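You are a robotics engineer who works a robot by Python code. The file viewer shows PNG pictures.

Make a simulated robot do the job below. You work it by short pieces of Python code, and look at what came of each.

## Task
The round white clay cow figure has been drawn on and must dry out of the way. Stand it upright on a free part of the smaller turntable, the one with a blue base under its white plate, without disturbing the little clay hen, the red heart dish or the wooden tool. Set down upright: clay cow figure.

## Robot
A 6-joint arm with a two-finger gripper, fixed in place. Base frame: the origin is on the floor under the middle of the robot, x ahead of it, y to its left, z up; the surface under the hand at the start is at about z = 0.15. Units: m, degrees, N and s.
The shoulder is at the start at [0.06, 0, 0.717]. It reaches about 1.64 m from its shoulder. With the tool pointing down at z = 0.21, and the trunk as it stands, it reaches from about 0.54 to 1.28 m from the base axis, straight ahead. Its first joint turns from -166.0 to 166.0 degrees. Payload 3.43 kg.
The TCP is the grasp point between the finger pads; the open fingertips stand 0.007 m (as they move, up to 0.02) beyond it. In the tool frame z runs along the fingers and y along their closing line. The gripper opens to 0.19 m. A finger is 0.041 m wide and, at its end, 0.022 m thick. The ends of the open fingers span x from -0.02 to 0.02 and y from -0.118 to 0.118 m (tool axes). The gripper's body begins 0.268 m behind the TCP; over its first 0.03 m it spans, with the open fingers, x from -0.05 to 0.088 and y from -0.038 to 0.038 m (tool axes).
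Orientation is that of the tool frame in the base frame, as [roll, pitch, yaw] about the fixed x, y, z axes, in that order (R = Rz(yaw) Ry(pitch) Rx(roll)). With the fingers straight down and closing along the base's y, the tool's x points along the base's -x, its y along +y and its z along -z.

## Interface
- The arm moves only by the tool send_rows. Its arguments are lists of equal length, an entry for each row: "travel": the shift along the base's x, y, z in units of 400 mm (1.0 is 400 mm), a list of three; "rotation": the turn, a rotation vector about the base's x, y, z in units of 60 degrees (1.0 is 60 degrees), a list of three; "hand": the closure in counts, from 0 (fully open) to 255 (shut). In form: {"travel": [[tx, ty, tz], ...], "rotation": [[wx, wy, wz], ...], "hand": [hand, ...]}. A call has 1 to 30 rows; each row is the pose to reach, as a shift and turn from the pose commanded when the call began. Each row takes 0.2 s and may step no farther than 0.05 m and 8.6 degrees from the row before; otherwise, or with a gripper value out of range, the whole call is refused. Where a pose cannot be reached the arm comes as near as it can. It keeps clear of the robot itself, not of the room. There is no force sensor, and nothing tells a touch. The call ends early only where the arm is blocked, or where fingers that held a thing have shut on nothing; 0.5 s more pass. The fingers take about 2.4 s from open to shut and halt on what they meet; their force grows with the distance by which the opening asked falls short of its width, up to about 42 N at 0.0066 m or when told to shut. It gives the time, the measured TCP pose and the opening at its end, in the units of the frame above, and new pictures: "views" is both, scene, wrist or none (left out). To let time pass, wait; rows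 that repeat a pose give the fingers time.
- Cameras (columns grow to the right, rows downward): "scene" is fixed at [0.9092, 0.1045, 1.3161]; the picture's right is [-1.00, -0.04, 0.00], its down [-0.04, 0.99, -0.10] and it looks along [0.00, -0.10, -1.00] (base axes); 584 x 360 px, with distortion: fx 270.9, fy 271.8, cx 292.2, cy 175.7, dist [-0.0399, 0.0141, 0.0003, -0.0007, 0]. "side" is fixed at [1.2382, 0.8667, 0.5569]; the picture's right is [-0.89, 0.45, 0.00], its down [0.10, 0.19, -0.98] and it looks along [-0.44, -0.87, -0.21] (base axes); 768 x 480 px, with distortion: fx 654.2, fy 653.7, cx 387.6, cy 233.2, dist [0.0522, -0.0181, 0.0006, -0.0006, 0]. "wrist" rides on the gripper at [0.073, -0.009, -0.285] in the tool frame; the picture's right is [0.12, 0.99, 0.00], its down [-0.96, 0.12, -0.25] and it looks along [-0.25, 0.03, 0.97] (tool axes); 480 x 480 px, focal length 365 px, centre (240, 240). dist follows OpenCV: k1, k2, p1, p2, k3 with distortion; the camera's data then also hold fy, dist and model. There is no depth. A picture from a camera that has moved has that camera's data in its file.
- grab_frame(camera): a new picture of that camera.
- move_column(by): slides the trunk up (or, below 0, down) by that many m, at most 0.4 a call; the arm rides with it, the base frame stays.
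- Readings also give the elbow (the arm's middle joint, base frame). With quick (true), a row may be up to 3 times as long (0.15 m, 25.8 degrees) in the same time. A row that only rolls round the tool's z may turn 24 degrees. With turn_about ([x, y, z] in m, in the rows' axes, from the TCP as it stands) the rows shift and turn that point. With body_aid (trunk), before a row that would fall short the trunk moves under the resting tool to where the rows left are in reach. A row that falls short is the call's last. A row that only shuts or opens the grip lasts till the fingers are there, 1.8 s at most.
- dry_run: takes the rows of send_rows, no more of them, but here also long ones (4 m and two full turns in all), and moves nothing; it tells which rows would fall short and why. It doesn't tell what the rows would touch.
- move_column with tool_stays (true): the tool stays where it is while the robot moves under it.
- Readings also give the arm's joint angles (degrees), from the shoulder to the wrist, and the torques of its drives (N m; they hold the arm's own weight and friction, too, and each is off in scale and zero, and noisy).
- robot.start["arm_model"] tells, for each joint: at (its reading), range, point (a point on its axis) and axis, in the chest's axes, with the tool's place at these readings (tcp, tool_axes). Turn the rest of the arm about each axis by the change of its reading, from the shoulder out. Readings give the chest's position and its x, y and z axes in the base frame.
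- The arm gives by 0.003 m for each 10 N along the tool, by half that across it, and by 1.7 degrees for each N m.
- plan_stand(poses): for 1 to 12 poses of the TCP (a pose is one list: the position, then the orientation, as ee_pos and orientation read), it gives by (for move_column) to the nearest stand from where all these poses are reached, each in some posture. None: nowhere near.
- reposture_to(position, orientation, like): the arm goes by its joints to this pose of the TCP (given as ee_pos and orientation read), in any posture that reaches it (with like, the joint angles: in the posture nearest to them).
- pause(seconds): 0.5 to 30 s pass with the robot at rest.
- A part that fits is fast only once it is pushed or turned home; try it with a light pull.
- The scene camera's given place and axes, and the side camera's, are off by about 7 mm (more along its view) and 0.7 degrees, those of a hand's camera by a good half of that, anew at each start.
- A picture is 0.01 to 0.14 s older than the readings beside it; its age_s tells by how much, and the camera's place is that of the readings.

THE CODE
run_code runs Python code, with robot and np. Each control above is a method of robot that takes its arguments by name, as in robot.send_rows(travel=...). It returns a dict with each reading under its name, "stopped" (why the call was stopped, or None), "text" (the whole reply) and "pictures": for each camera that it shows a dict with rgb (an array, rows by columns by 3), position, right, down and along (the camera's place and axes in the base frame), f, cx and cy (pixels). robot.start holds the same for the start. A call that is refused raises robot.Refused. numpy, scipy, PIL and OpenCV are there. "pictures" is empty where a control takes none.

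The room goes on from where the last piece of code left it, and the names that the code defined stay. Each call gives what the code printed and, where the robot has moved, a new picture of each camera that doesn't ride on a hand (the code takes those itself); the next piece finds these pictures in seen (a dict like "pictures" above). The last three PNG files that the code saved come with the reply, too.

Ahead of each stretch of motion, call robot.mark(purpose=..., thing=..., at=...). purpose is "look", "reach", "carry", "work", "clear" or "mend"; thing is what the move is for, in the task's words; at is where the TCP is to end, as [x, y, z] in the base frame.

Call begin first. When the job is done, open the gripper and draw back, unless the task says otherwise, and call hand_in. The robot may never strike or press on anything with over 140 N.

Request:
begin()

```text
The code runs in /workdir/runs/start0.
time: 0.0
ee_pos: [0.7963, 0.4551, 0.4006]
orientation: [180.0, 0.0, 180.0]
gripper_width: 0.1902
joint angles: [-31.7, 43.4, 0.0, 99.9, 0.0, 36.7, 31.7]
joint torques: [6.68, -72.82, -0.11, -18.41, 0.15, -0.85, 1.21]
elbow: [0.5012, 0.2743, 1.2022]
trunk travel left (down, up): [-0.092, 0.148]
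chest position: [0.0006, -0.0008, 0.7183]
chest axes: [[1.0, -0.0002, -0.0001], [0.0002, 1.0, -0.0003], [0.0001, 0.0003, 1.0]]
at 0 s; pictures: scene, side
```

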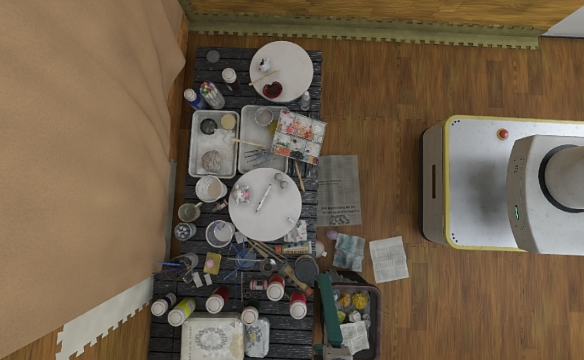

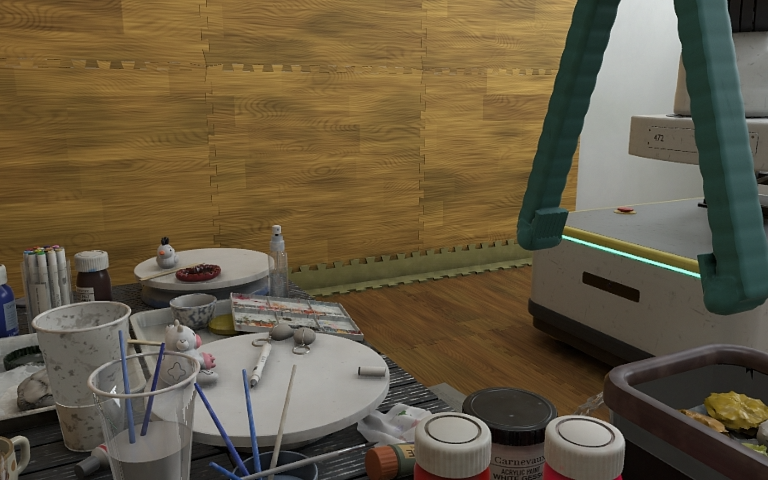

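```python
from PIL import Image
import cv2
s=robot.start
for k,v in s.items():
    if k!='pictures': print(k, v)
for k,p in s['pictures'].items():
    print(k,{a:b for a,b in p.items() if a!='rgb'})
def crop(p,box,sc,name):
    im=Image.fromarray(p['rgb'] if isinstance(p,dict) else p).crop(box)
    im=im.resize((im.width*sc,im.height*sc),Image.LANCZOS); im.save(name)
crop(s['pictures']['scene'],(180,30,340,260),5,'a.png')
crop(s['pictures']['side'],(110,210,410,440),4,'b.png')
w=robot.grab_frame(camera='wrist')
print(w['text'])
Image.fromarray(w['pictures']['wrist']['rgb']).save('c.png')
```

```text
stopped None
text time: 0.0
ee_pos: [0.7963, 0.4551, 0.4006]
orientation: [180.0, 0.0, 180.0]
gripper_width: 0.1902
joint angles: [-31.7, 43.4, 0.0, 99.9, 0.0, 36.7, 31.7]
joint torques: [6.68, -72.82, -0.11, -18.41, 0.15, -0.85, 1.21]
elbow: [0.5012, 0.2743, 1.2022]
trunk travel left (down, up): [-0.092, 0.148]
chest position: [0.0006, -0.0008, 0.7183]
chest axes: [[1.0, -0.0002, -0.0001], [0.0002, 1.0, -0.0003], [0.0001, 0.0003, 1.0]]
time 0.0
ee_pos [0.7963, 0.4551, 0.4006]
orientation [180.0, 0.0, 180.0]
gripper_width 0.1902
joint angles [-31.7, 43.4, 0.0, 99.9, 0.0, 36.7, 31.7]
joint torques [6.68, -72.82, -0.11, -18.41, 0.15, -0.85, 1.21]
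elbow [0.5012, 0.2743, 1.2022]
trunk travel left (down, up) [-0.092, 0.148]
chest position [0.0006, -0.0008, 0.7183]
chest axes [[1.0, -0.0002, -0.0001], [0.0002, 1.0, -0.0003], [0.0001, 0.0003, 1.0]]
arm_model {'at': [-31.72, 43.41, 0.0, 99.93, 0.0, 36.66, 31.73], 'range': [[-164.0, 164.0], [-84.0, 118.0], [0.0, 0.0], [2.0, 147.0], [-164.0, 164.0], [-115.0, 115.0], [-172.0, 172.0]], 'point': [[0.0599, -0.0001, -0.2143], [0.0599, -0.0002, 0.0001], [0.184, 0.0765, 0.1544], [0.5029, 0.2735, 0.4816], [0.6187, 0.3451, 0.3785], [0.7956, 0.4545, 0.099], [0.7956, 0.4546, 0.029]], 'axis': [[0.0001, 0.0003, -1.0], [-0.5258, 0.8506, 0.0002], [0.0, 0.0, 0.0], [-0.5258, 0.8506, 0.0002], [0.5079, 0.3141, -0.8021], [-0.5258, 0.8506, 0.0002], [0.0001, 0.0002, -1.0]], 'slides': [False, False, False, False, False, False, False], 'tcp': [0.7957, 0.4546, -0.316], 'tool_axes': [[-1.0, 0.0001, -0.0001], [0.0001, 1.0, 0.0002], [0.0001, 0.0002, -1.0]]}
scene {'position': array([0.9092, 0.1045, 1.3161]), 'right': array([-0.9992, -0.0398,  0.    ]), 'down': array([-0.0396,  0.9946, -0.0959]), 'along': array([ 0.0038, -0.0958, -0.9954]), 'f': 270.9, 'cx': 292.2, 'cy': 175.7, 'fy': 271.8, 'dist': array([-0.0399,  0.0141,  0.0003, -0.0007,  0.    ]), 'model': 'radial', 'age_s': 0.05}
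wrist {'position': array([0.7257, 0.4463, 0.6872]), 'right': array([-1.181e-01,  9.930e-01, -7.000e-04]), 'down': array([0.9624, 0.1147, 0.2464]), 'along': array([ 0.2448,  0.0285, -0.9691]), 'f': 365.0, 'cx': 240.0, 'cy': 240.0, 'age_s': 0.021}
side {'position': array([1.2382, 0.8667, 0.5569]), 'right': array([-0.8922,  0.4517,  0.    ]), 'down': array([ 0.0951,  0.1879, -0.9776]), 'along': array([-0.4415, -0.8722, -0.2106]), 'f': 654.2, 'cx': 387.6, 'cy': 233.2, 'fy': 653.7, 'dist': array([ 0.0522, -0.0181,  0.0006, -0.0006,  0.    ]), 'model': 'radial', 'age_s': 0.037}
taken
at 0 s; pictures: a.png, b.png, c.png
```

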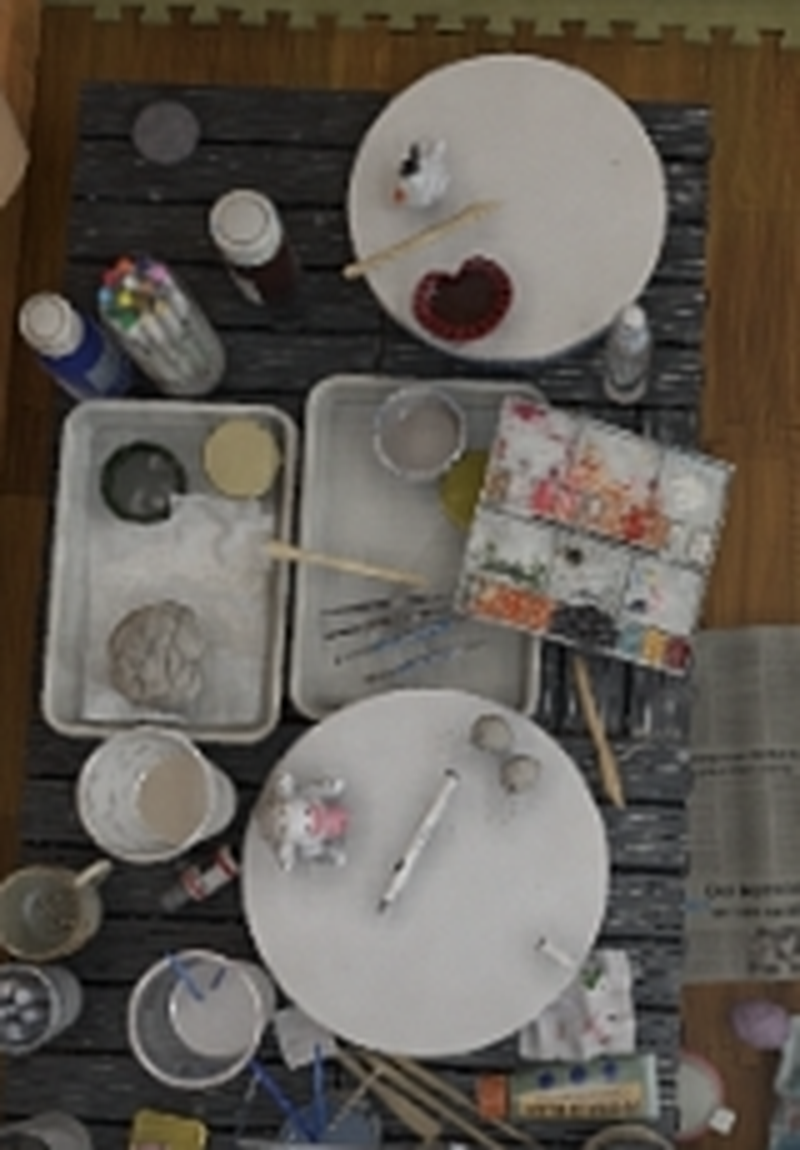

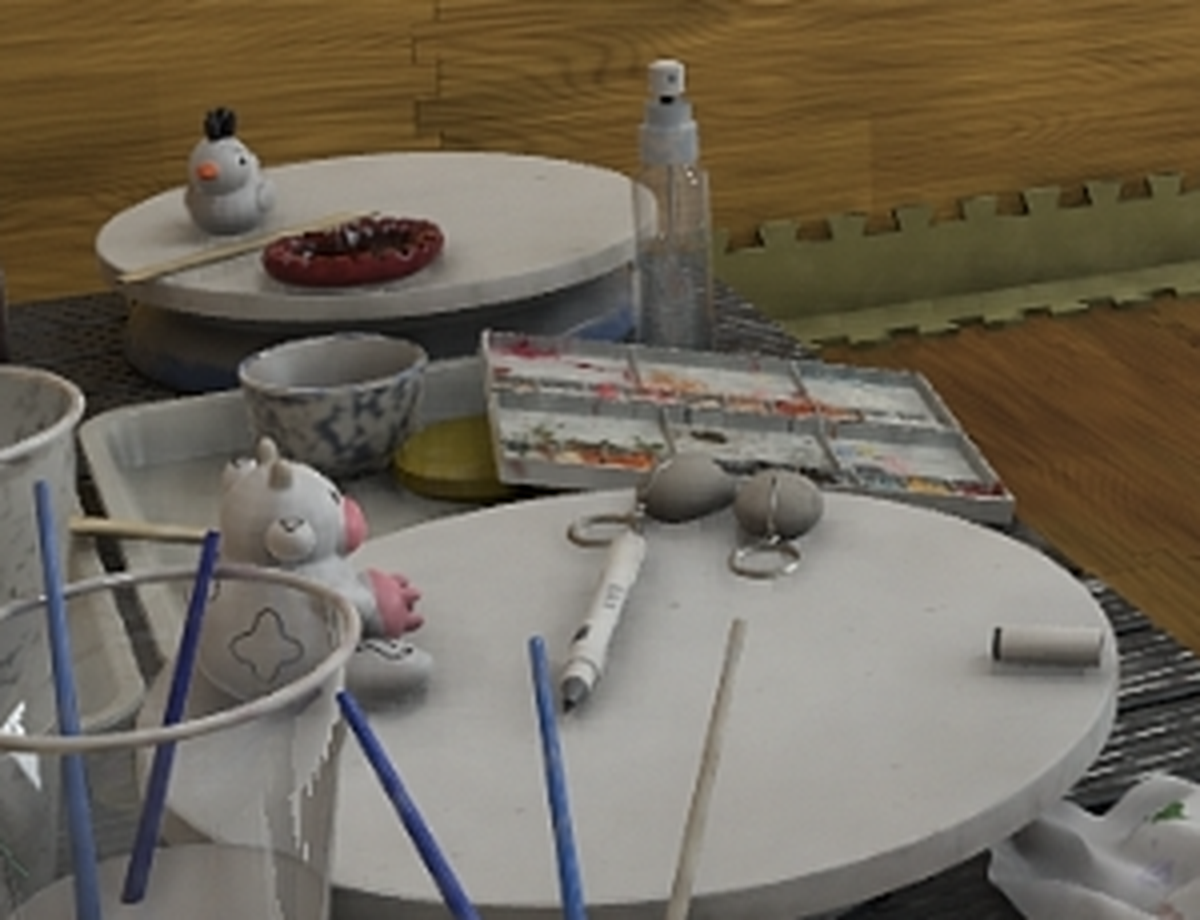

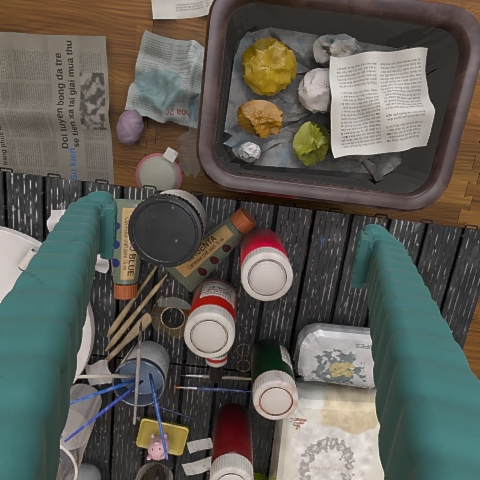

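```python
P0=s['pictures']
def Kd(p):
    K=np.array([[p['f'],0,p['cx']],[0,p.get('fy',p['f']),p['cy']],[0,0,1.]])
    return K,np.array(p.get('dist',np.zeros(5)),float)
def ray(p,uv):
    K,d=Kd(p)
    x,y=cv2.undistortPoints(np.array([[uv]],float),K,d)[0,0]
    r=x*np.array(p['right'])+y*np.array(p['down'])+np.array(p['along'])
    return np.array(p['position']),r/np.linalg.norm(r)
def proj(p,X):
    K,d=Kd(p)
    R=np.array([p['right'],p['down'],p['along']])
    Xc=(np.atleast_2d(X)-p['position'])@R.T
    return cv2.projectPoints(Xc,np.zeros(3),np.zeros(3),K,d)[0][:,0]
def tri(*obs):
    A=np.zeros((3,3));b=np.zeros(3);rs=[]
    for p,uv in obs:
        o,r=ray(p,uv);M=np.eye(3)-np.outer(r,r);A+=M;b+=M@o;rs.append((o,M))
    X=np.linalg.solve(A,b)
    return X.round(4),[round(float(np.linalg.norm(M@(X-o))),4) for o,M in rs]
def onz(p,uv,z):
    o,r=ray(p,uv);return (o+r*(z-o[2])/r[2]).round(4)
sc,sd=P0['scene'],P0['side']
A=lambda u,v:(180+u/5-.5,30+v/5-.5)
B=lambda u,v:(110+u/4-.5,210+v/4-.5)
for n,a,b in [('pen tip',(381,910),(568,708)),('cap end',(540,942),(995,645)),('ball1',(490,732),(685,485)),('ball2',(520,772),(778,503)),('udder',(335,822),(400,603)),('hen beak',(400,196),(207,172)),('comb',(408,162),(220,120)),('tool end',(347,272),(120,279)),('tool end2',(497,205),(378,213)),('spray',(635,316),(667,65)),('heart',(463,300),(352,245)),('cowhead',(288,820),(280,490))]:
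    print(n,tri((sc,A(*a)),(sd,B(*b))))
crop(sc,(220,170,270,220),16,'a.png')
crop(sd,(140,300,240,400),10,'b.png')
```

```text
pen tip (array([1.0551, 0.1489, 0.2153]), [0.0003, 0.0003])
cap end (array([0.9258, 0.1691, 0.2168]), [0.0003, 0.0003])
ball1 (array([0.9728, 0.0024, 0.2217]), [0.0002, 0.0002])
ball2 (array([0.9479, 0.0335, 0.2211]), [0.0007, 0.0007])
udder (array([1.0912, 0.0807, 0.2299]), [0.0022, 0.0022])
hen beak (array([ 1.0678, -0.4356,  0.2515]), [0.0021, 0.0021])
comb (array([ 1.0588, -0.4537,  0.2729]), [0.0011, 0.0011])
tool end (array([ 1.1149, -0.3838,  0.2172]), [0.0029, 0.0029])
tool end2 (array([ 0.9882, -0.4467,  0.219 ]), [0.0006, 0.0006])
spray (array([ 0.8732, -0.3168,  0.3083]), [0.0028, 0.0028])
heart (array([ 1.0149, -0.3589,  0.2269]), [0.0033, 0.0033])
cowhead (array([1.1225, 0.0811, 0.2724]), [0.0, 0.0])
at 0 s; pictures: a.png, b.png
```

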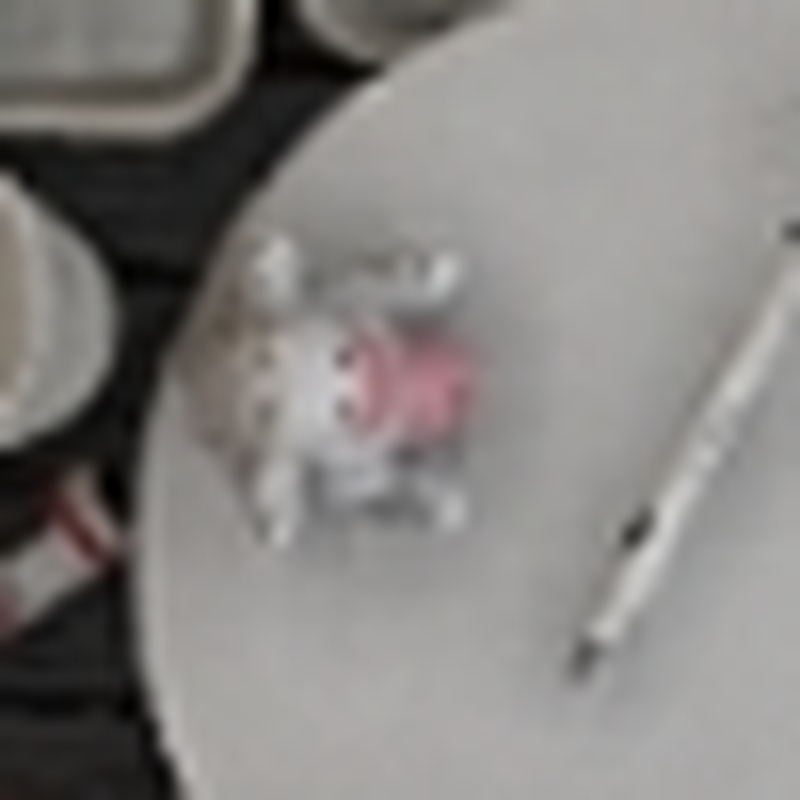

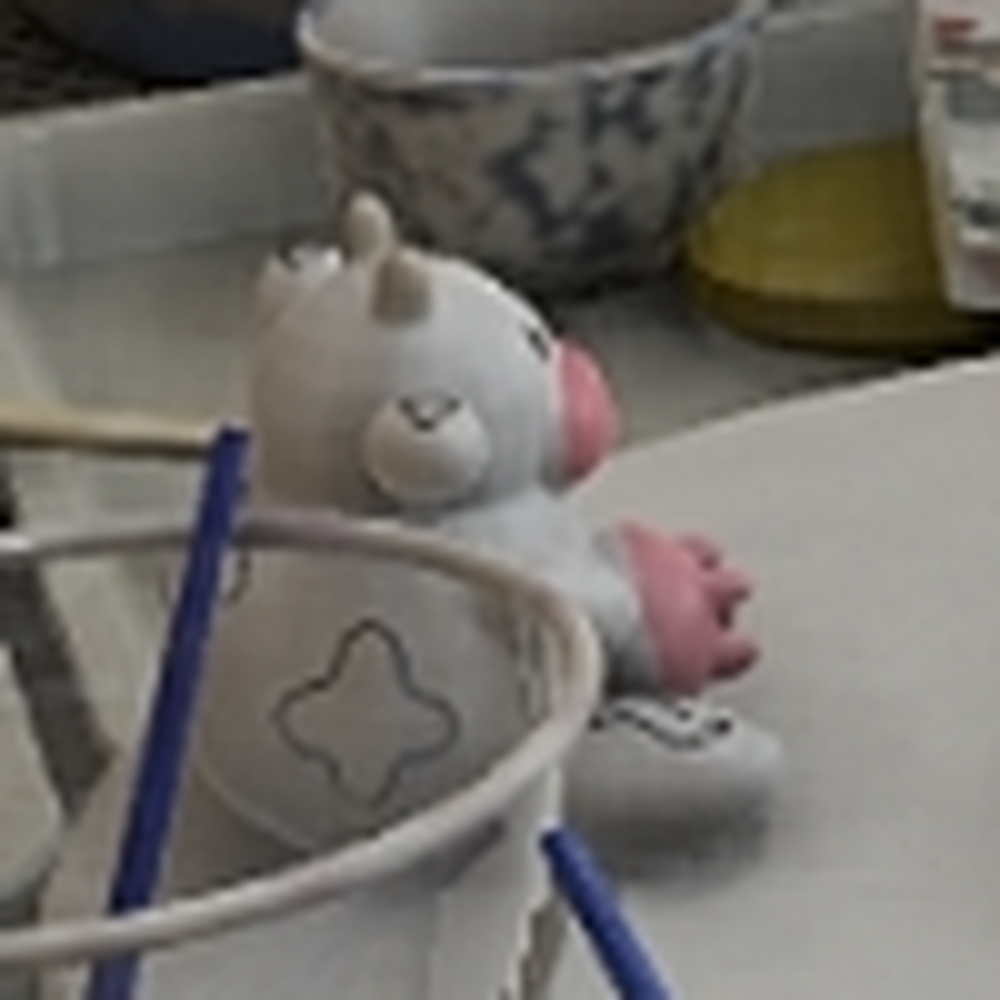

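```python
crop(sd,(490,0,768,330),3,'a.png')
from scipy.optimize import least_squares
def fitcircle(obs,x0):
    def res(q):
        out=[]
        for p,uv in obs:
            th=np.linspace(0,2*np.pi,1441)
            X=np.c_[q[0]+q[3]*np.cos(th),q[1]+q[3]*np.sin(th),np.full_like(th,q[2])]
            U=proj(p,X); d=np.linalg.norm(U-np.array(uv),axis=1); i=d.argmin()
            t=U[(i+1)%1440]-U[i-1]; t/=np.linalg.norm(t)+1e-9
            e=np.array(uv)-U[i]; out.append(t[0]*e[1]-t[1]*e[0])
        return out
    r=least_squares(res,x0,diff_step=1e-3,x_scale=0.01); return r.x.round(4),np.round(r.fun,1)
print('small',fitcircle([(sc,A(*a)) for a in [(348,205),(667,205),(508,54),(508,361),(395,95),(620,100)]]+[(sd,B(*b)) for b in [(96,240),(460,152),(300,160),(600,172),(300,300),(500,277),(150,283)]],[0.98,-0.44,0.215,0.13]))
print('large',fitcircle([(sc,A(*a)) for a in [(243,870),(609,870),(428,689),(428,1055)]]+[(sd,B(*b)) for b in [(1116,650),(600,490),(900,505),(1050,570),(600,903),(900,840),(400,530)]],[1.02,0.12,0.21,0.15]))
S=lambda u,v:(u,v)
print('whitecup',fitcircle([(sc,A(*a)) for a in [(78,795),(145,728),(145,862),(210,795)]]+[(sd,b) for b in [(32,322),(131,310),(85,301),(75,332)]],[1.22,0.06,0.3,0.045]))
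print('clearcup',fitcircle([(sc,A(*a)) for a in [(128,1020),(197,950),(197,1088),(266,1020)]]+[(sd,b) for b in [(88,382),(200,366),(150,352),(135,396)]],[1.18,0.23,0.3,0.045]))
C=lambda u,v:(220+u/16-.5,170+v/16-.5)
D=lambda u,v:(140+u/10-.5,300+v/10-.5)
for n,a,b in [('ear+y',(278,510),(425,445)),('ear-y',(272,265),(295,280)),('horn+y',(265,410),(400,270)),('horn-y',(265,358),(368,215)),('snout',(375,385),(590,410)),('foot+y',(450,515),(750,760)),('eye+y',(347,410),(537,342)),('udder',(470,390),(745,610))]:
    print(n,tri((sc,C(*a)),(sd,D(*b))))
print('brush1',tri((sc,A(168,957)),(sd,B(41,485))),'brush2',tri((sc,A(224,963)),(sd,B(212,535))))
```

```text
small (array([ 0.9823, -0.4493,  0.215 ,  0.138 ]), array([-1.2,  0.4, -0.1,  0.1, -0.2, -0. ,  0.1,  0.7,  1.4, -1.2,  0.9,
       -0.7,  0.5]))
large (array([1.0237, 0.1146, 0.2107, 0.1488]), array([-0.7,  0.7, -0.5, -0. ,  0.7,  1. ,  0.2, -1.6,  0.5, -0.5,  0.3]))
whitecup (array([1.2238, 0.0676, 0.3058, 0.0507]), array([ 0. , -0.1, -0.3, -0.6, -0.4, -0.2,  1.5,  1.3]))
clearcup (array([1.1779, 0.2319, 0.2921, 0.0502]), array([ 0.5,  0.2,  0.2,  0.4, -0.3, -0.3,  0.6,  0.5]))
ear+y (array([1.1238, 0.111 , 0.2678]), [0.0012, 0.0012])
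ear-y (array([1.1287, 0.0522, 0.2695]), [0.0016, 0.0016])
horn+y (array([1.1236, 0.0877, 0.2819]), [0.0006, 0.0006])
horn-y (array([1.1244, 0.0754, 0.2849]), [0.0001, 0.0001])
snout (array([1.1017, 0.0803, 0.2576]), [0.0009, 0.0009])
foot+y (array([1.0893, 0.1108, 0.2211]), [0.0007, 0.0007])
eye+y (array([1.1073, 0.0865, 0.2694]), [0.0003, 0.0003])
udder (array([1.0838, 0.0798, 0.2276]), [0.0004, 0.0004])
brush1 (array([1.1945, 0.185 , 0.3214]), [0.0001, 0.0001]) brush2 (array([1.1568, 0.1893, 0.3027]), [0.001, 0.001])
at 0 s; pictures: a.png
```

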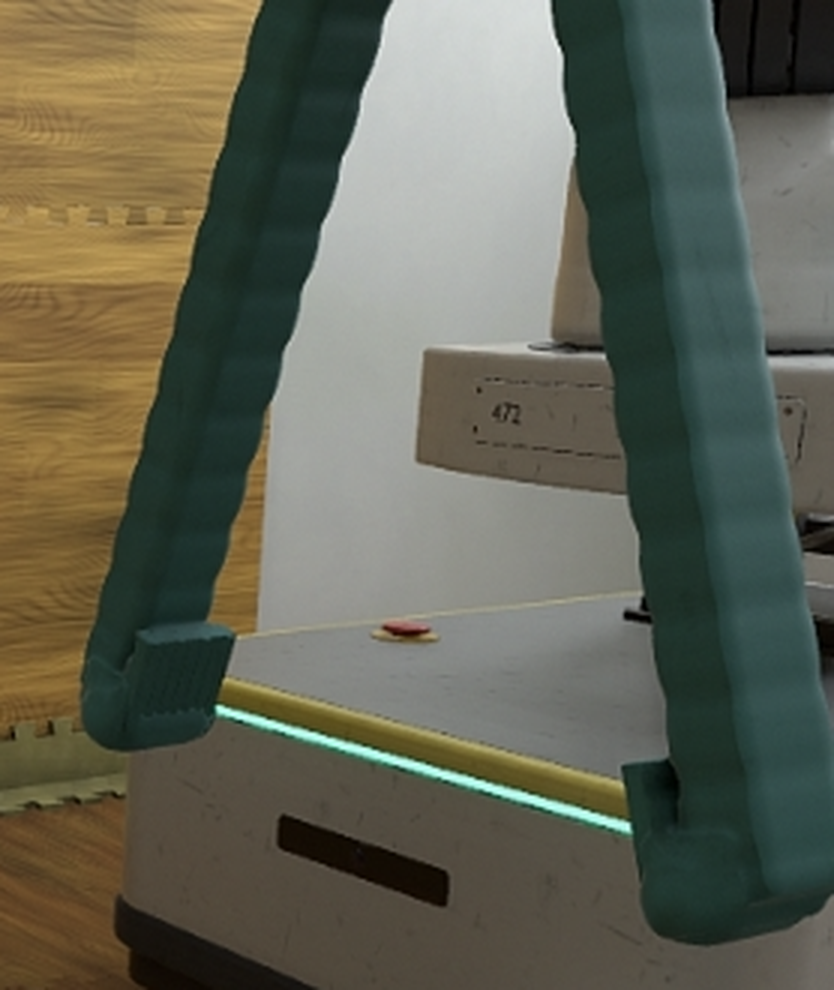

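```python
from scipy.spatial.transform import Rotation as Rot
cmd=np.array(s['ee_pos'],float); hand=0
def mj(n):
    t=np.arange(1,n+1)/n; return 3*t**2-2*t**3
def rows(pts,hands,rots=None):
    pts=np.array(pts); n=len(pts)
    if rots is None: rots=np.zeros((n,3))
    return dict(travel=((pts-cmd)/0.4).tolist(),rotation=(np.array(rots)/60).tolist(),hand=[int(round(h)) for h in hands])
def go(pts,hands,rots=None,views='both'):
    global cmd,hand
    r=robot.send_rows(**rows(pts,hands,rots),views=views)
    cmd=np.array(pts[-1],float); hand=hands[-1]
    print(r['text']); return r
def bez(cp,u):
    cp=[np.array(c,float) for c in cp]
    out=[]
    for t in u:
        q=cp
        while len(q)>1: q=[(1-t)*a+t*b for a,b in zip(q[:-1],q[1:])]
        out.append(q[0])
    return np.array(out)
tgt=np.array([1.123,0.081,0.345])
u=mj(18)
pts=bez([cmd,[0.93,0.27,0.41],[1.10,0.09,0.43],tgt],u)
print(np.linalg.norm(np.diff(np.vstack([cmd,pts]),axis=0),axis=1).max())
hs=105*u
d=robot.dry_run(**rows(list(pts)+[[1.125,0.081,0.235],[1.125,0.081,0.36],[0.94,-0.48,0.36],[0.94,-0.48,0.24]],list(hs)+[105]*4))
print(d['text']); print(pts.round(3))
```

```text
0.050385329217320966
every row is in reach
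[[0.8   0.45  0.401]
 [0.81  0.436 0.402]
 [0.827 0.414 0.403]
 [0.848 0.386 0.404]
 [0.875 0.352 0.406]
 [0.904 0.315 0.408]
 [0.936 0.277 0.409]
 [0.969 0.238 0.41 ]
 [1.001 0.202 0.408]
 [1.031 0.169 0.405]
 [1.057 0.142 0.4  ]
 [1.079 0.12  0.392]
 [1.096 0.103 0.383]
 [1.108 0.092 0.372]
 [1.116 0.086 0.362]
 [1.12  0.083 0.353]
 [1.122 0.081 0.347]
 [1.123 0.081 0.345]]
at 0 s; pictures: scene, side
```

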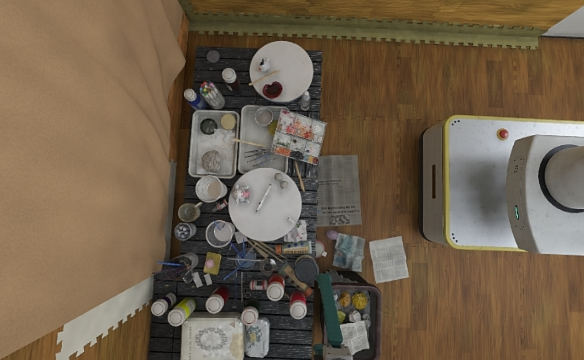

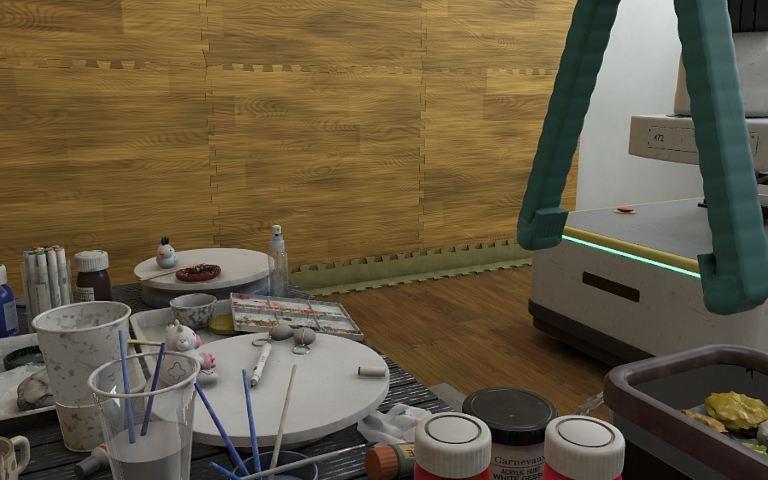

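```python
u=mj(20)
pts=bez([cmd,[0.93,0.27,0.41],[1.10,0.09,0.43],tgt],u)
robot.mark(purpose='reach',thing='clay cow figure',at=[1.123,0.081,0.24])
r1=go(pts,105*u)
w1=r1['pictures']['wrist']
crop(w1,(0,0,480,480),2,'a.png')
print({a:b for a,b in w1.items() if a!='rgb'})
print(proj(w1,[[1.123,0.081,0.235],[1.123,0.081,0.28]]))
```

```text
time: 4.3
ee_pos: [1.1244, 0.0807, 0.3443]
orientation: [-179.9, -0.1, 180.0]
gripper_width: 0.1119
joint angles: [-4.4, 59.4, 0.0, 68.5, -0.1, 52.2, 4.4]
joint torques: [6.13, -90.87, -1.26, -21.32, -0.11, -0.98, 1.17]
elbow: [0.6903, 0.0487, 1.0359]
joints allow a turn about the tool's z of: [160.0, -170.0]
trunk travel left (down, up): [-0.092, 0.148]
chest position: [0.0006, -0.0009, 0.7183]
chest axes: [[1.0, 0.0, -0.0002], [0.0, 1.0, -0.0001], [0.0002, 0.0001, 1.0]]
{'position': array([1.0517, 0.0742, 0.6307]), 'right': array([-1.207e-01,  9.927e-01,  2.000e-04]), 'down': array([0.962 , 0.1169, 0.2466]), 'along': array([ 0.2448,  0.0299, -0.9691]), 'f': 365.0, 'cx': 240.0, 'cy': 240.0, 'age_s': 0.026}
[[238.23957048 214.34538561]
 [238.03402601 222.54524148]]
at 4 s; pictures: scene, side, a.png
```

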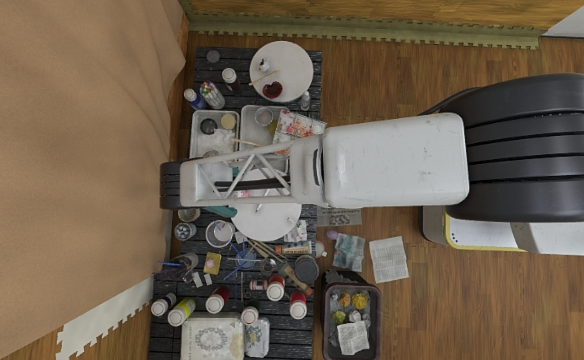

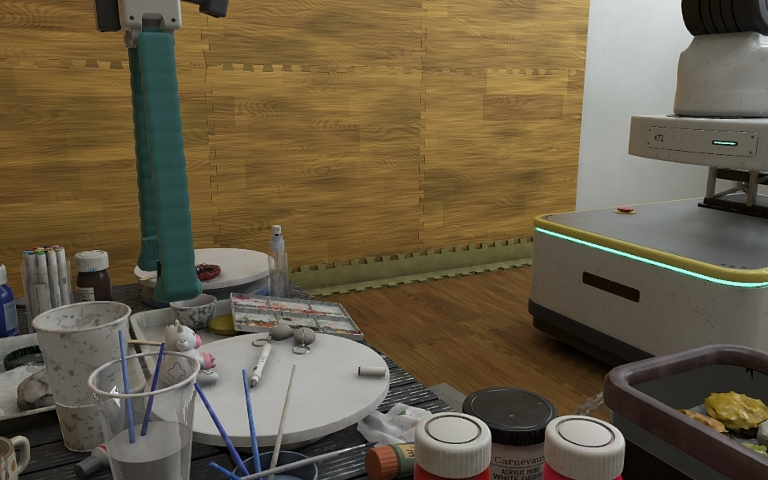

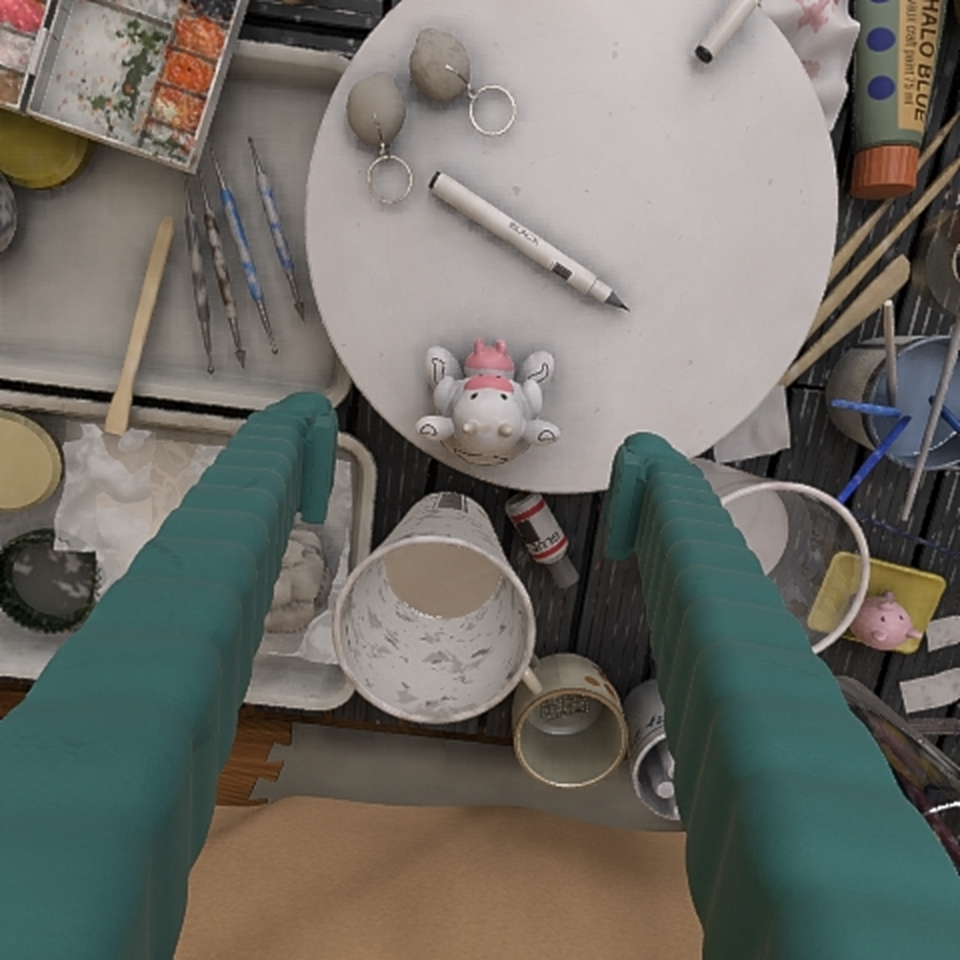

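```python
crop(w1,(195,155,295,255),10,'a.png')
sd1=r1['pictures']['side']
crop(sd1,(110,220,270,400),6,'b.png')
W=lambda u,v:(u/2-.5,v/2-.5)
for n,a,b,c in [('pen tip',A(381,910),B(568,708),W(629,310)),('cap end',A(540,942),B(995,645),W(703,55)),('ball1',A(490,732),B(685,485),W(376,108)),('ball2',A(520,772),B(778,503),W(440,64)),('ear+y',C(278,510),D(425,445),W(544,435)),('horn+y',C(265,410),D(400,270),W(505,431)),('horn-y',C(265,358),D(368,215),W(469,428)),('eye+y',C(347,410),D(537,342),W(504,397)),('snout',C(375,385),D(590,410),W(490,382))]:
    print(n,tri((sc,a),(sd,b)),tri((w1,c),(sd,b)),tri((w1,c),(sc,a)))
print(proj(w1,np.array(r1['ee_pos'])+np.array([[0,0,0],[0,0.056,0],[0,-0.056,0]]))*2+1)
print(proj(sd1,np.array(r1['ee_pos'])+np.array([[0,0,0],[0.02,0.078,-0.015],[-0.02,0.078,-0.015],[0.02,-0.056,-0.015]])))
print(proj(sd,np.array(s['ee_pos'])+np.array([[0.02,-0.095,0],[-0.02,-0.095,0],[0.02,0.095,0],[0.02,0.118,-0.007],[0.02,-0.118,-0.007]])))
```

```text
Traceback (most recent call last):
  File "code6", line 3, in <module>
    sd1=r1['pictures']['side']
        ~~~~~~~~~~~~~~^^^^^^^^
KeyError: 'side'
at 4 s; pictures: a.png
```

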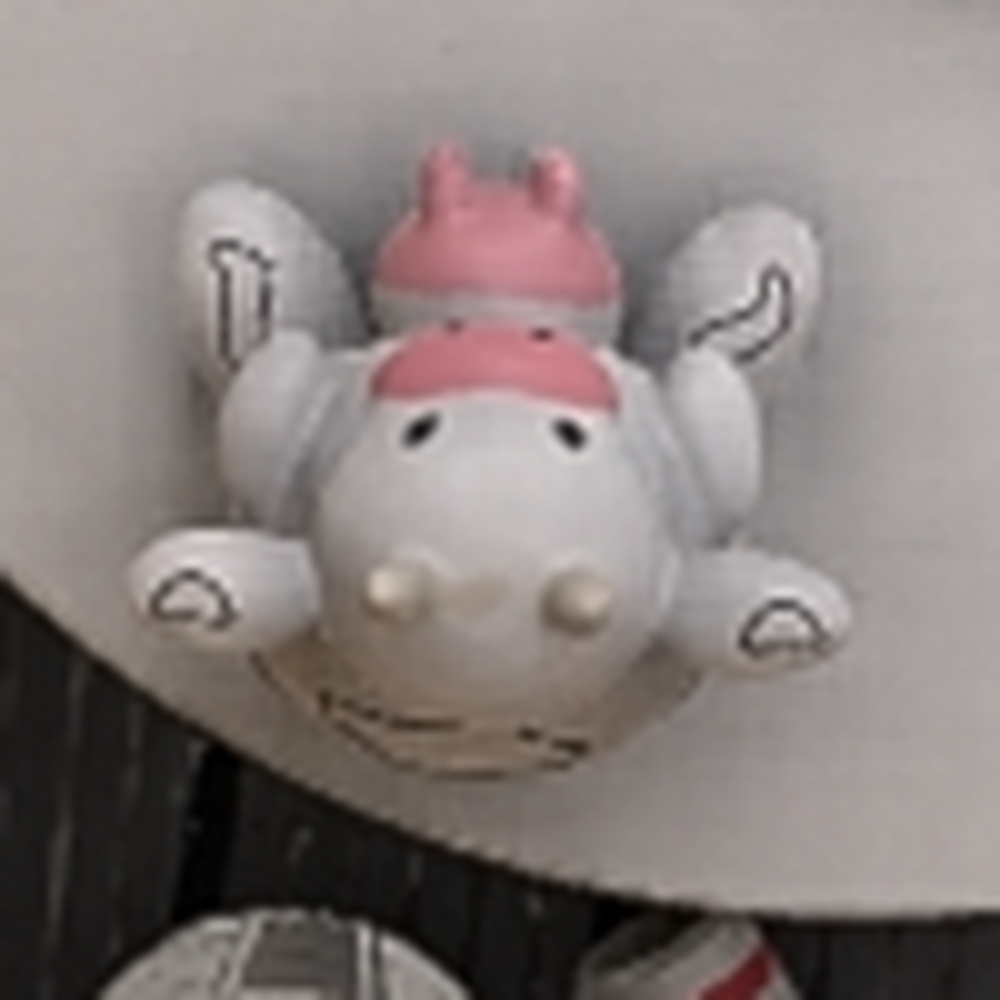

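```python
sd1=robot.grab_frame(camera='side')['pictures']['side']
crop(sd1,(110,220,270,400),6,'b.png')
W=lambda u,v:(u/2-.5,v/2-.5)
E=lambda u,v:(195+u/10-.5,155+v/10-.5)
for n,a,b,c in [('pen tip',A(381,910),B(568,708),W(629,310)),('cap end',A(540,942),B(995,645),W(703,55)),('ball1',A(490,732),B(685,485),W(376,108)),('ball2',A(520,772),B(778,503),W(440,64)),('ear+y',C(278,510),D(428,410),E(785,630)),('horn+y',C(265,410),D(400,255),E(580,600)),('horn-y',C(265,358),D(368,205),E(392,592)),('eye+y',C(347,410),D(537,342),E(570,435)),('snout',C(375,385),D(590,380),E(497,360))]:
    print(n,tri((sc,a),(sd,b)),tri((w1,c),(sd,b)),tri((w1,c),(sc,a)))
print(proj(w1,np.array(r1['ee_pos'])+np.array([[0,0,0],[0,0.056,0],[0,-0.056,0]]))*2+1)
print(proj(sd1,np.array(r1['ee_pos'])+np.array([[0,0,0],[0.02,0.078,-0.015],[-0.02,0.078,-0.015],[-0.02,0.056,-0.015],[0.02,-0.078,-0.015]])))
print(proj(sd,np.array(s['ee_pos'])+np.array([[0.02,-0.095,0],[-0.02,-0.095,0],[0.02,0.095,0],[0.02,0.118,-0.007],[0.02,-0.118,-0.007]])))
print('ears',onz(w1,E(128,590),.268),onz(w1,E(853,615),.268))
print('feet',onz(w1,E(230,182),.22),onz(w1,E(770,205),.22))
print('arms',onz(w1,E(220,430),.245),onz(w1,E(762,450),.245))
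print('back',onz(w1,E(480,785),.237),onz(w1,E(245,650),.235),onz(w1,E(705,680),.235),onz(w1,E(222,520),.235),onz(w1,E(750,545),.235))
```

```text
pen tip (array([1.0551, 0.1489, 0.2153]), [0.0003, 0.0003]) (array([1.0532, 0.1552, 0.2182]), [0.0037, 0.0037]) (array([1.0495, 0.1476, 0.2591]), [0.0006, 0.0006])
cap end (array([0.9258, 0.1691, 0.2168]), [0.0003, 0.0003]) (array([0.9239, 0.1709, 0.2184]), [0.003, 0.003]) (array([0.9253, 0.1683, 0.2327]), [0.0001, 0.0001])
ball1 (array([0.9728, 0.0024, 0.2217]), [0.0002, 0.0002]) (array([0.9706, 0.0094, 0.2246]), [0.004, 0.004]) (array([0.9708, 0.0084, 0.2402]), [0.0044, 0.0044])
ball2 (array([0.9479, 0.0335, 0.2211]), [0.0007, 0.0007]) (array([0.9466, 0.0394, 0.2241]), [0.004, 0.004]) (array([0.9465, 0.0381, 0.2381]), [0.0033, 0.0033])
ear+y (array([1.123 , 0.1109, 0.2719]), [0.0013, 0.0013]) (array([1.12  , 0.1142, 0.2725]), [0.0048, 0.0048]) (array([1.1092, 0.1103, 0.3206]), [0.0026, 0.0026])
horn+y (array([1.1233, 0.0877, 0.2837]), [0.0004, 0.0004]) (array([1.1182, 0.0927, 0.2841]), [0.0055, 0.0055]) (array([1.0941, 0.0882, 0.4095]), [0.0038, 0.0038])
horn-y (array([1.1242, 0.0754, 0.2861]), [0.0002, 0.0002]) (array([1.1191, 0.0747, 0.2847]), [0.0052, 0.0052]) (array([1.0881, 0.0775, 0.4446]), [0.0037, 0.0037])
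eye+y (array([1.1073, 0.0865, 0.2694]), [0.0003, 0.0003]) (array([1.1035, 0.0905, 0.27  ]), [0.0047, 0.0047]) (array([1.0865, 0.0875, 0.3722]), [0.0013, 0.0013])
snout (array([1.1013, 0.0803, 0.2614]), [0.0007, 0.0007]) (array([1.0971, 0.0828, 0.2614]), [0.0039, 0.0039]) (array([1.0819, 0.0817, 0.3676]), [0.0011, 0.0011])
[[475.12223899 481.17539767]
 [611.69437693 497.25319671]
 [336.9937761  464.91438206]]
[[173.82593093 274.79827644]
 [167.54999178 308.24251424]
 [205.70519265 302.81606335]
 [201.59664013 297.37566263]
 [147.87720473 273.27631922]]
[[533.98464181 250.55240133]
 [564.83667692 246.45199606]
 [699.10598274 304.24070334]
 [726.30344839 322.67241176]
 [519.33093198 252.4140295 ]]
ears [1.12   0.0494 0.268 ] [1.1137 0.1222 0.268 ]
feet [1.082  0.0528 0.22  ] [1.0773 0.1126 0.22  ]
arms [1.106  0.0558 0.245 ] [1.1012 0.1131 0.245 ]
back [1.1429 0.0881 0.237 ] [1.1313 0.0606 0.235 ] [1.1285 0.1114 0.235 ] [1.1172 0.0566 0.235 ] [1.113  0.1142 0.235 ]
at 4 s; pictures: b.png
```

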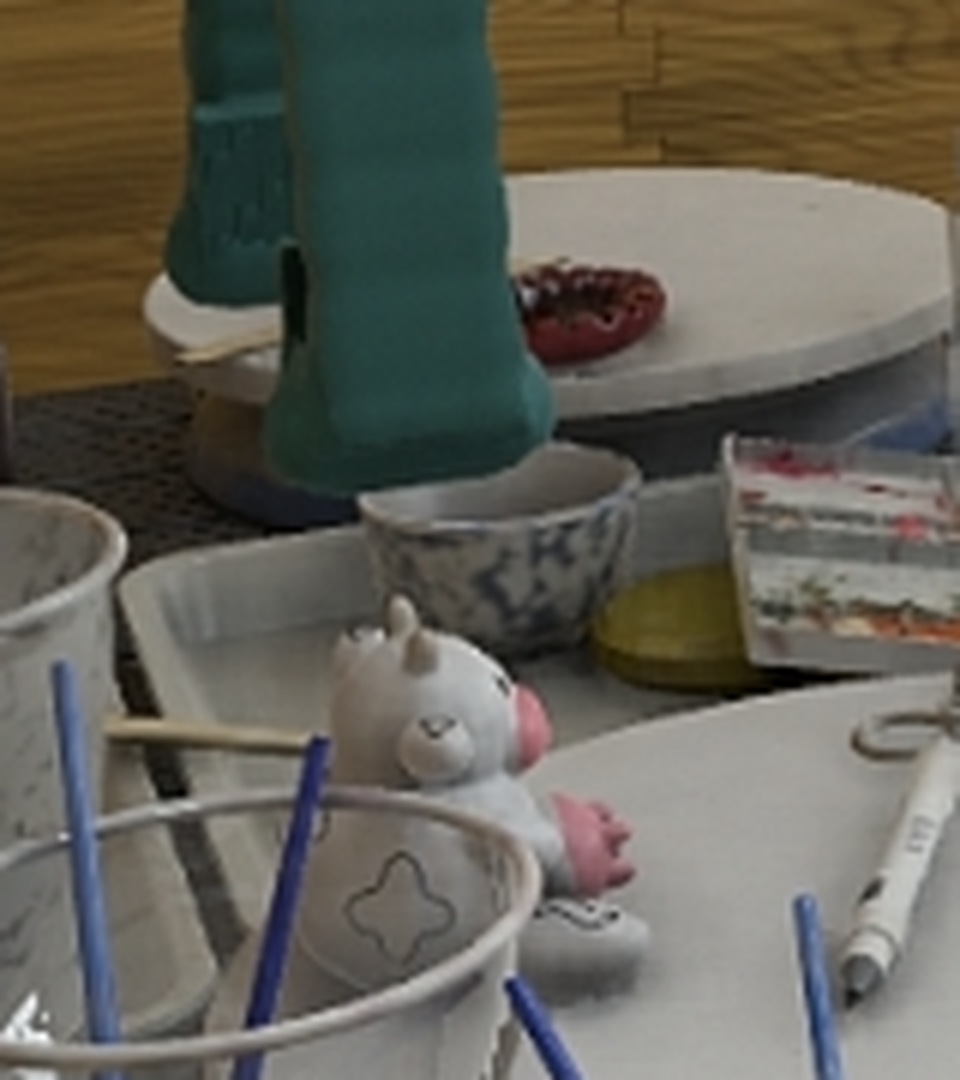

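```python
g=np.array([1.1185,0.0868,0.235])
u=mj(11)
pts=bez([cmd,[g[0],g[1],0.32],[g[0],g[1],0.28],g],u)
rots=np.outer(np.minimum(1,u*1.8),[0,0,4.7])
robot.mark(purpose='reach',thing='clay cow figure',at=g.tolist())
r2=go(pts,[105]*len(pts),rots,views='wrist')
w2=r2['pictures']['wrist']
sd2=robot.grab_frame(camera='side')['pictures']['side']
crop(w2,(140,140,340,340),5,'a.png')
crop(sd2,(130,300,240,410),9,'b.png')
```

```text
time: 6.9
ee_pos: [1.1181, 0.0868, 0.2358]
orientation: [-179.7, 0.1, -175.3]
gripper_width: 0.1119
joint angles: [-4.8, 64.9, 0.0, 69.3, -0.2, 45.6, 0.2]
joint torques: [7.77, -93.26, 0.23, -20.51, -0.07, -1.0, 1.3]
elbow: [0.7184, 0.0548, 0.9738]
joints allow a turn about the tool's z of: [170.0, -170.0]
trunk travel left (down, up): [-0.092, 0.148]
chest position: [0.0006, -0.0009, 0.7183]
chest axes: [[1.0, 0.0, -0.0002], [0.0, 1.0, -0.0001], [0.0002, 0.0001, 1.0]]
at 7 s; pictures: scene, side, a.png, b.png
```

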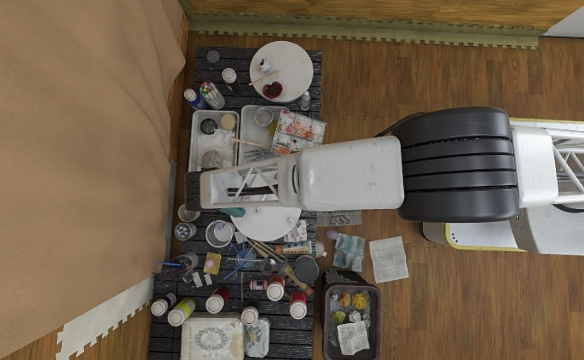

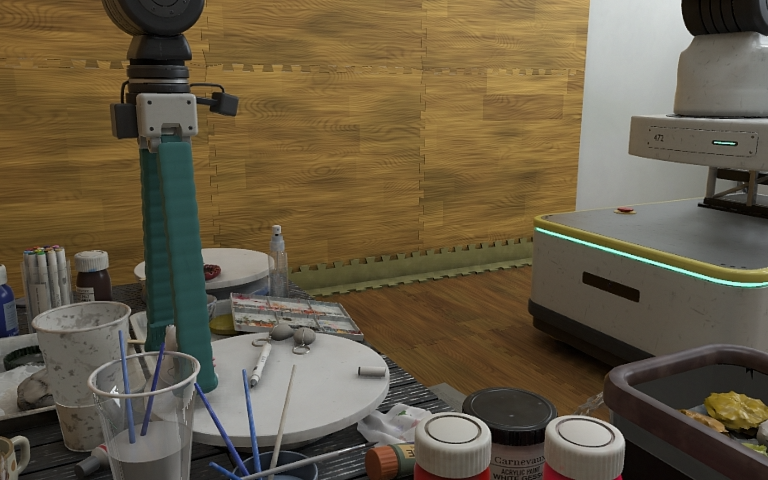

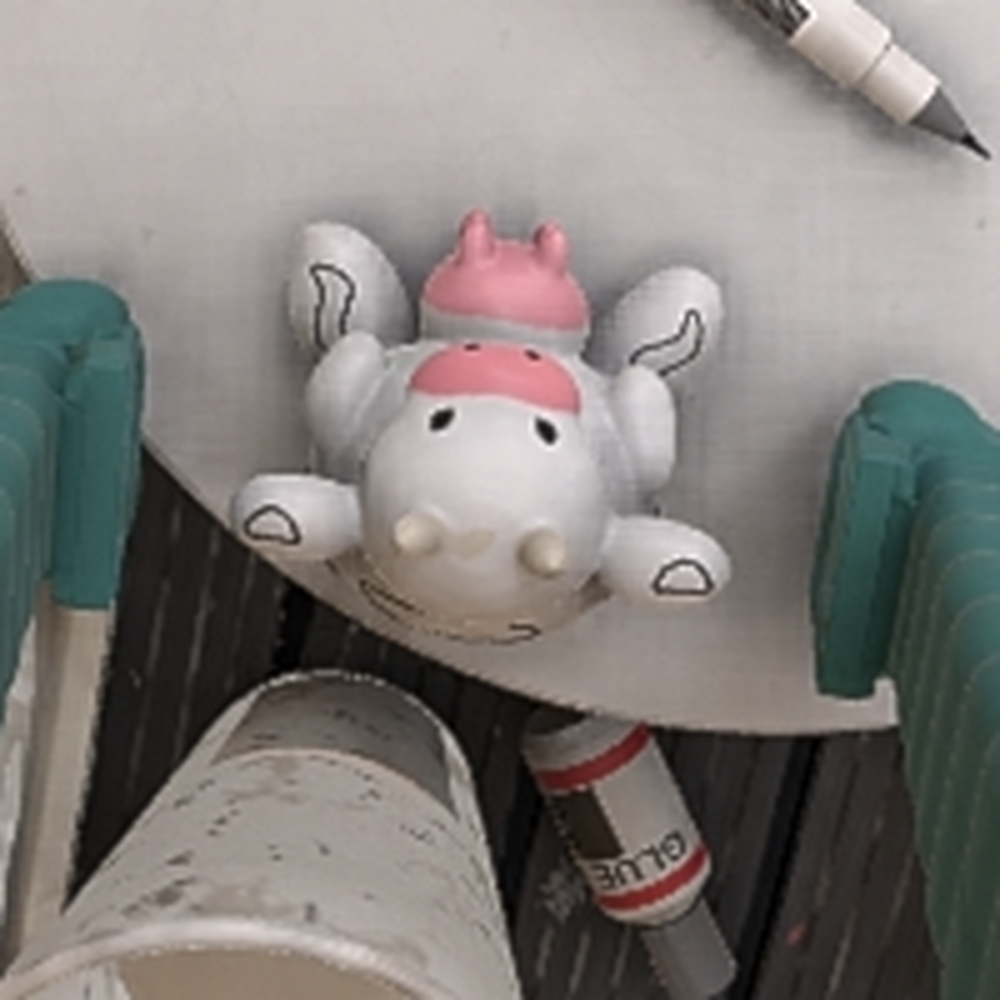

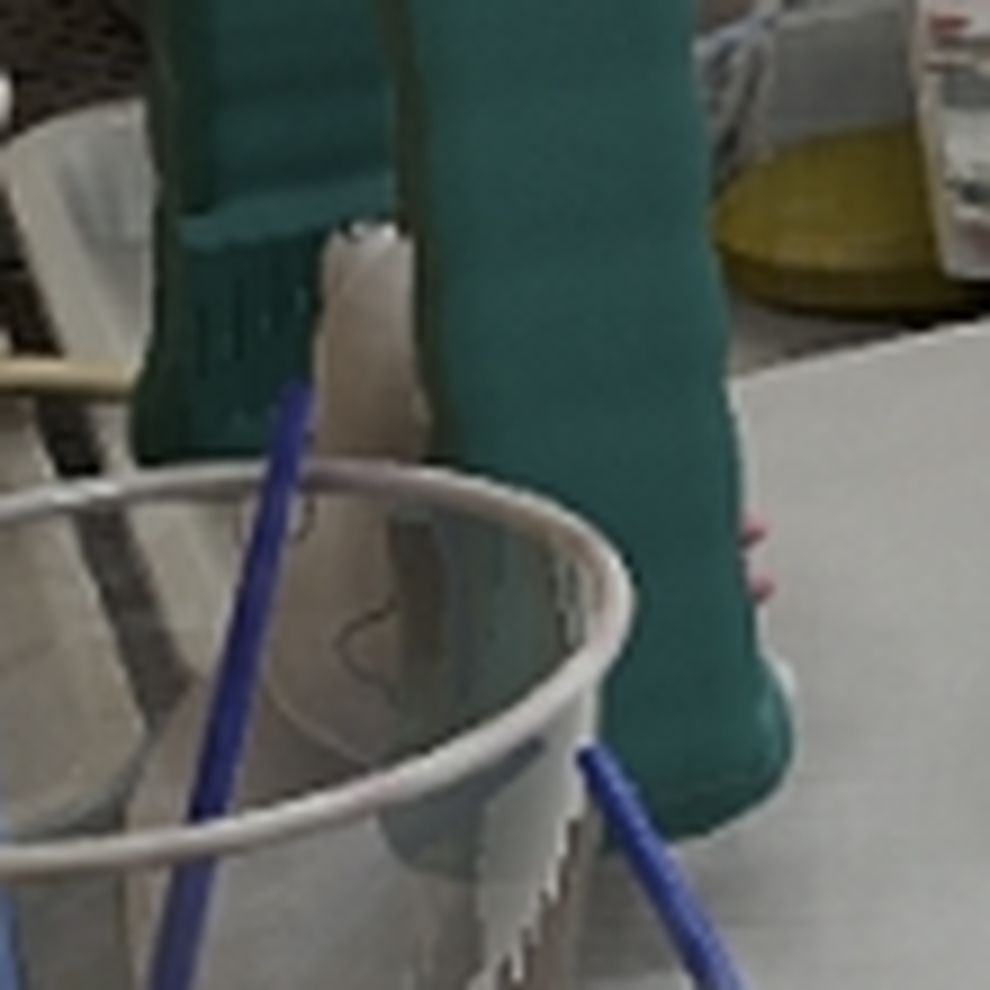

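```python
F=lambda u,v:(140+u/5-.5,140+v/5-.5)
sift=cv2.SIFT_create(contrastThreshold=0.01)
def feats(p):
    g_=cv2.resize(cv2.cvtColor(p['rgb'],cv2.COLOR_RGB2GRAY),None,fx=2,fy=2,interpolation=cv2.INTER_CUBIC)
    k,d=sift.detectAndCompute(g_,None); return np.array([x.pt for x in k])/2-.25,d
def match(p,q):
    k1,d1=feats(p);k2,d2=feats(q)
    m=[a for a,b in cv2.BFMatcher().knnMatch(d1,d2,k=2) if a.distance<0.7*b.distance]
    return np.array([k1[a.queryIdx] for a in m]),np.array([k2[a.trainIdx] for a in m])
a,b=match(w1,w2)
for x,y in zip(a,b):
    X,e=tri((w1,x),(w2,y))
    if np.hypot(X[0]-1.02,X[1]-0.118)<0.15 and e[0]<0.003: print(X,e[0],x.round())
def ortho(p,z,x0,x1,y0,y1,res=0.0005):
    xs=np.arange(x0,x1,res);ys=np.arange(y0,y1,res)
    Xg,Yg=np.meshgrid(xs,ys,indexing='ij')
    U=proj(p,np.c_[Xg.ravel(),Yg.ravel(),np.full(Xg.size,z)]).reshape(*Xg.shape,2).astype(np.float32)
    return cv2.remap(p['rgb'],U[...,0],U[...,1],cv2.INTER_CUBIC)
print('body',onz(w2,F(310,460),.235),onz(w2,F(660,500),.235),'pads',onz(w2,F(128,455),.235),onz(w2,F(815,540),.235))
for z in (0.2,0.205,0.21,0.215,0.22):
    print(z,onz(w1,W(629,310),z+0.004),onz(w2,F(990,157),z+0.004))
crop(w2,(0,0,480,480),2,'a.png')
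```

```text
[ 0.965  -0.0051  0.2274] 0.0011 [173.  48.]
[ 0.9729 -0.0059  0.2119] 0.0013 [174.  60.]
[1.0027 0.0425 0.24  ] 0.0012 [215.  92.]
[1.0986 0.0614 0.2575] 0.0009 [223. 193.]
[0.997  0.0503 0.2439] 0.0014 [224.  87.]
[0.9621 0.045  0.1927] 0.0009 [224.  60.]
[1.1123 0.0651 0.2779] 0.001 [224. 210.]
[1.0792 0.063  0.2737] 0.0004 [225. 175.]
[1.1167 0.0673 0.2803] 0.0011 [226. 215.]
[1.1167 0.0673 0.2803] 0.0011 [226. 215.]
[1.1148 0.0694 0.2771] 0.0012 [229. 213.]
[0.9435 0.0523 0.2077] 0.001 [233.  39.]
[1.0957 0.0741 0.2765] 0.0012 [236. 194.]
[1.0976 0.075  0.2759] 0.0009 [236. 196.]
[1.0991 0.0756 0.2789] 0.0011 [237. 198.]
[1.0966 0.0775 0.2776] 0.0014 [239. 195.]
[1.0945 0.0794 0.2736] 0.001 [241. 193.]
[1.0756 0.0788 0.2504] 0.0012 [243. 172.]
[1.1135 0.0836 0.2835] 0.0013 [243. 214.]
[1.0374 0.0746 0.4206] 0.002 [247. 119.]
[1.0021 0.0809 0.1173] 0.0004 [250. 110.]
[1.0987 0.0903 0.2736] 0.0012 [252. 198.]
[1.0957 0.0912 0.2689] 0.0014 [253. 195.]
[1.0073 0.0887 0.1128] 0.001 [255. 115.]
[1.0951 0.0949 0.2355] 0.0014 [255. 190.]
[1.0965 0.0943 0.2625] 0.0013 [256. 195.]
[1.0691 0.0971 0.2683] 0.0025 [264. 168.]
[1.0924 0.1109 0.221 ] 0.0015 [269. 188.]
[1.0124 0.1108 0.113 ] 0.0 [270. 121.]
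[1.0796 0.1168 0.1936] 0.0014 [274. 175.]
[1.0325 0.1242 0.1374] 0.0011 [280. 136.]
[1.0303 0.1367 0.1341] 0.0001 [289. 136.]
[1.0409 0.137  0.1811] 0.0007 [294. 144.]
[1.0462 0.1394 0.1729] 0.0004 [294. 149.]
[1.0236 0.1449 0.1927] 0.0013 [304. 129.]
[1.0375 0.1525 0.1691] 0.0006 [305. 143.]
[1.0473 0.1533 0.1839] 0.0008 [307. 151.]
[1.0411 0.1549 0.1756] 0.0006 [308. 146.]
[1.0834 0.1251 0.4365] 0.0007 [327. 218.]
[1.1252 0.2157 0.2044] 0.0014 [351. 224.]
[1.0682 0.097  0.5994] 0.0028 [478. 334.]
body [1.119  0.0552 0.235 ] [1.1142 0.1117 0.235 ] pads [1.124  0.0264 0.235 ] [1.1157 0.1378 0.235 ]
0.2 [1.0496 0.1589 0.204 ] [1.0512 0.1578 0.204 ]
0.205 [1.0496 0.1579 0.209 ] [1.0511 0.1564 0.209 ]
0.21 [1.0497 0.1569 0.214 ] [1.0511 0.1551 0.214 ]
0.215 [1.0497 0.1559 0.219 ] [1.051  0.1537 0.219 ]
0.22 [1.0497 0.1549 0.224 ] [1.051  0.1524 0.224 ]
at 7 s; pictures: a.png
```

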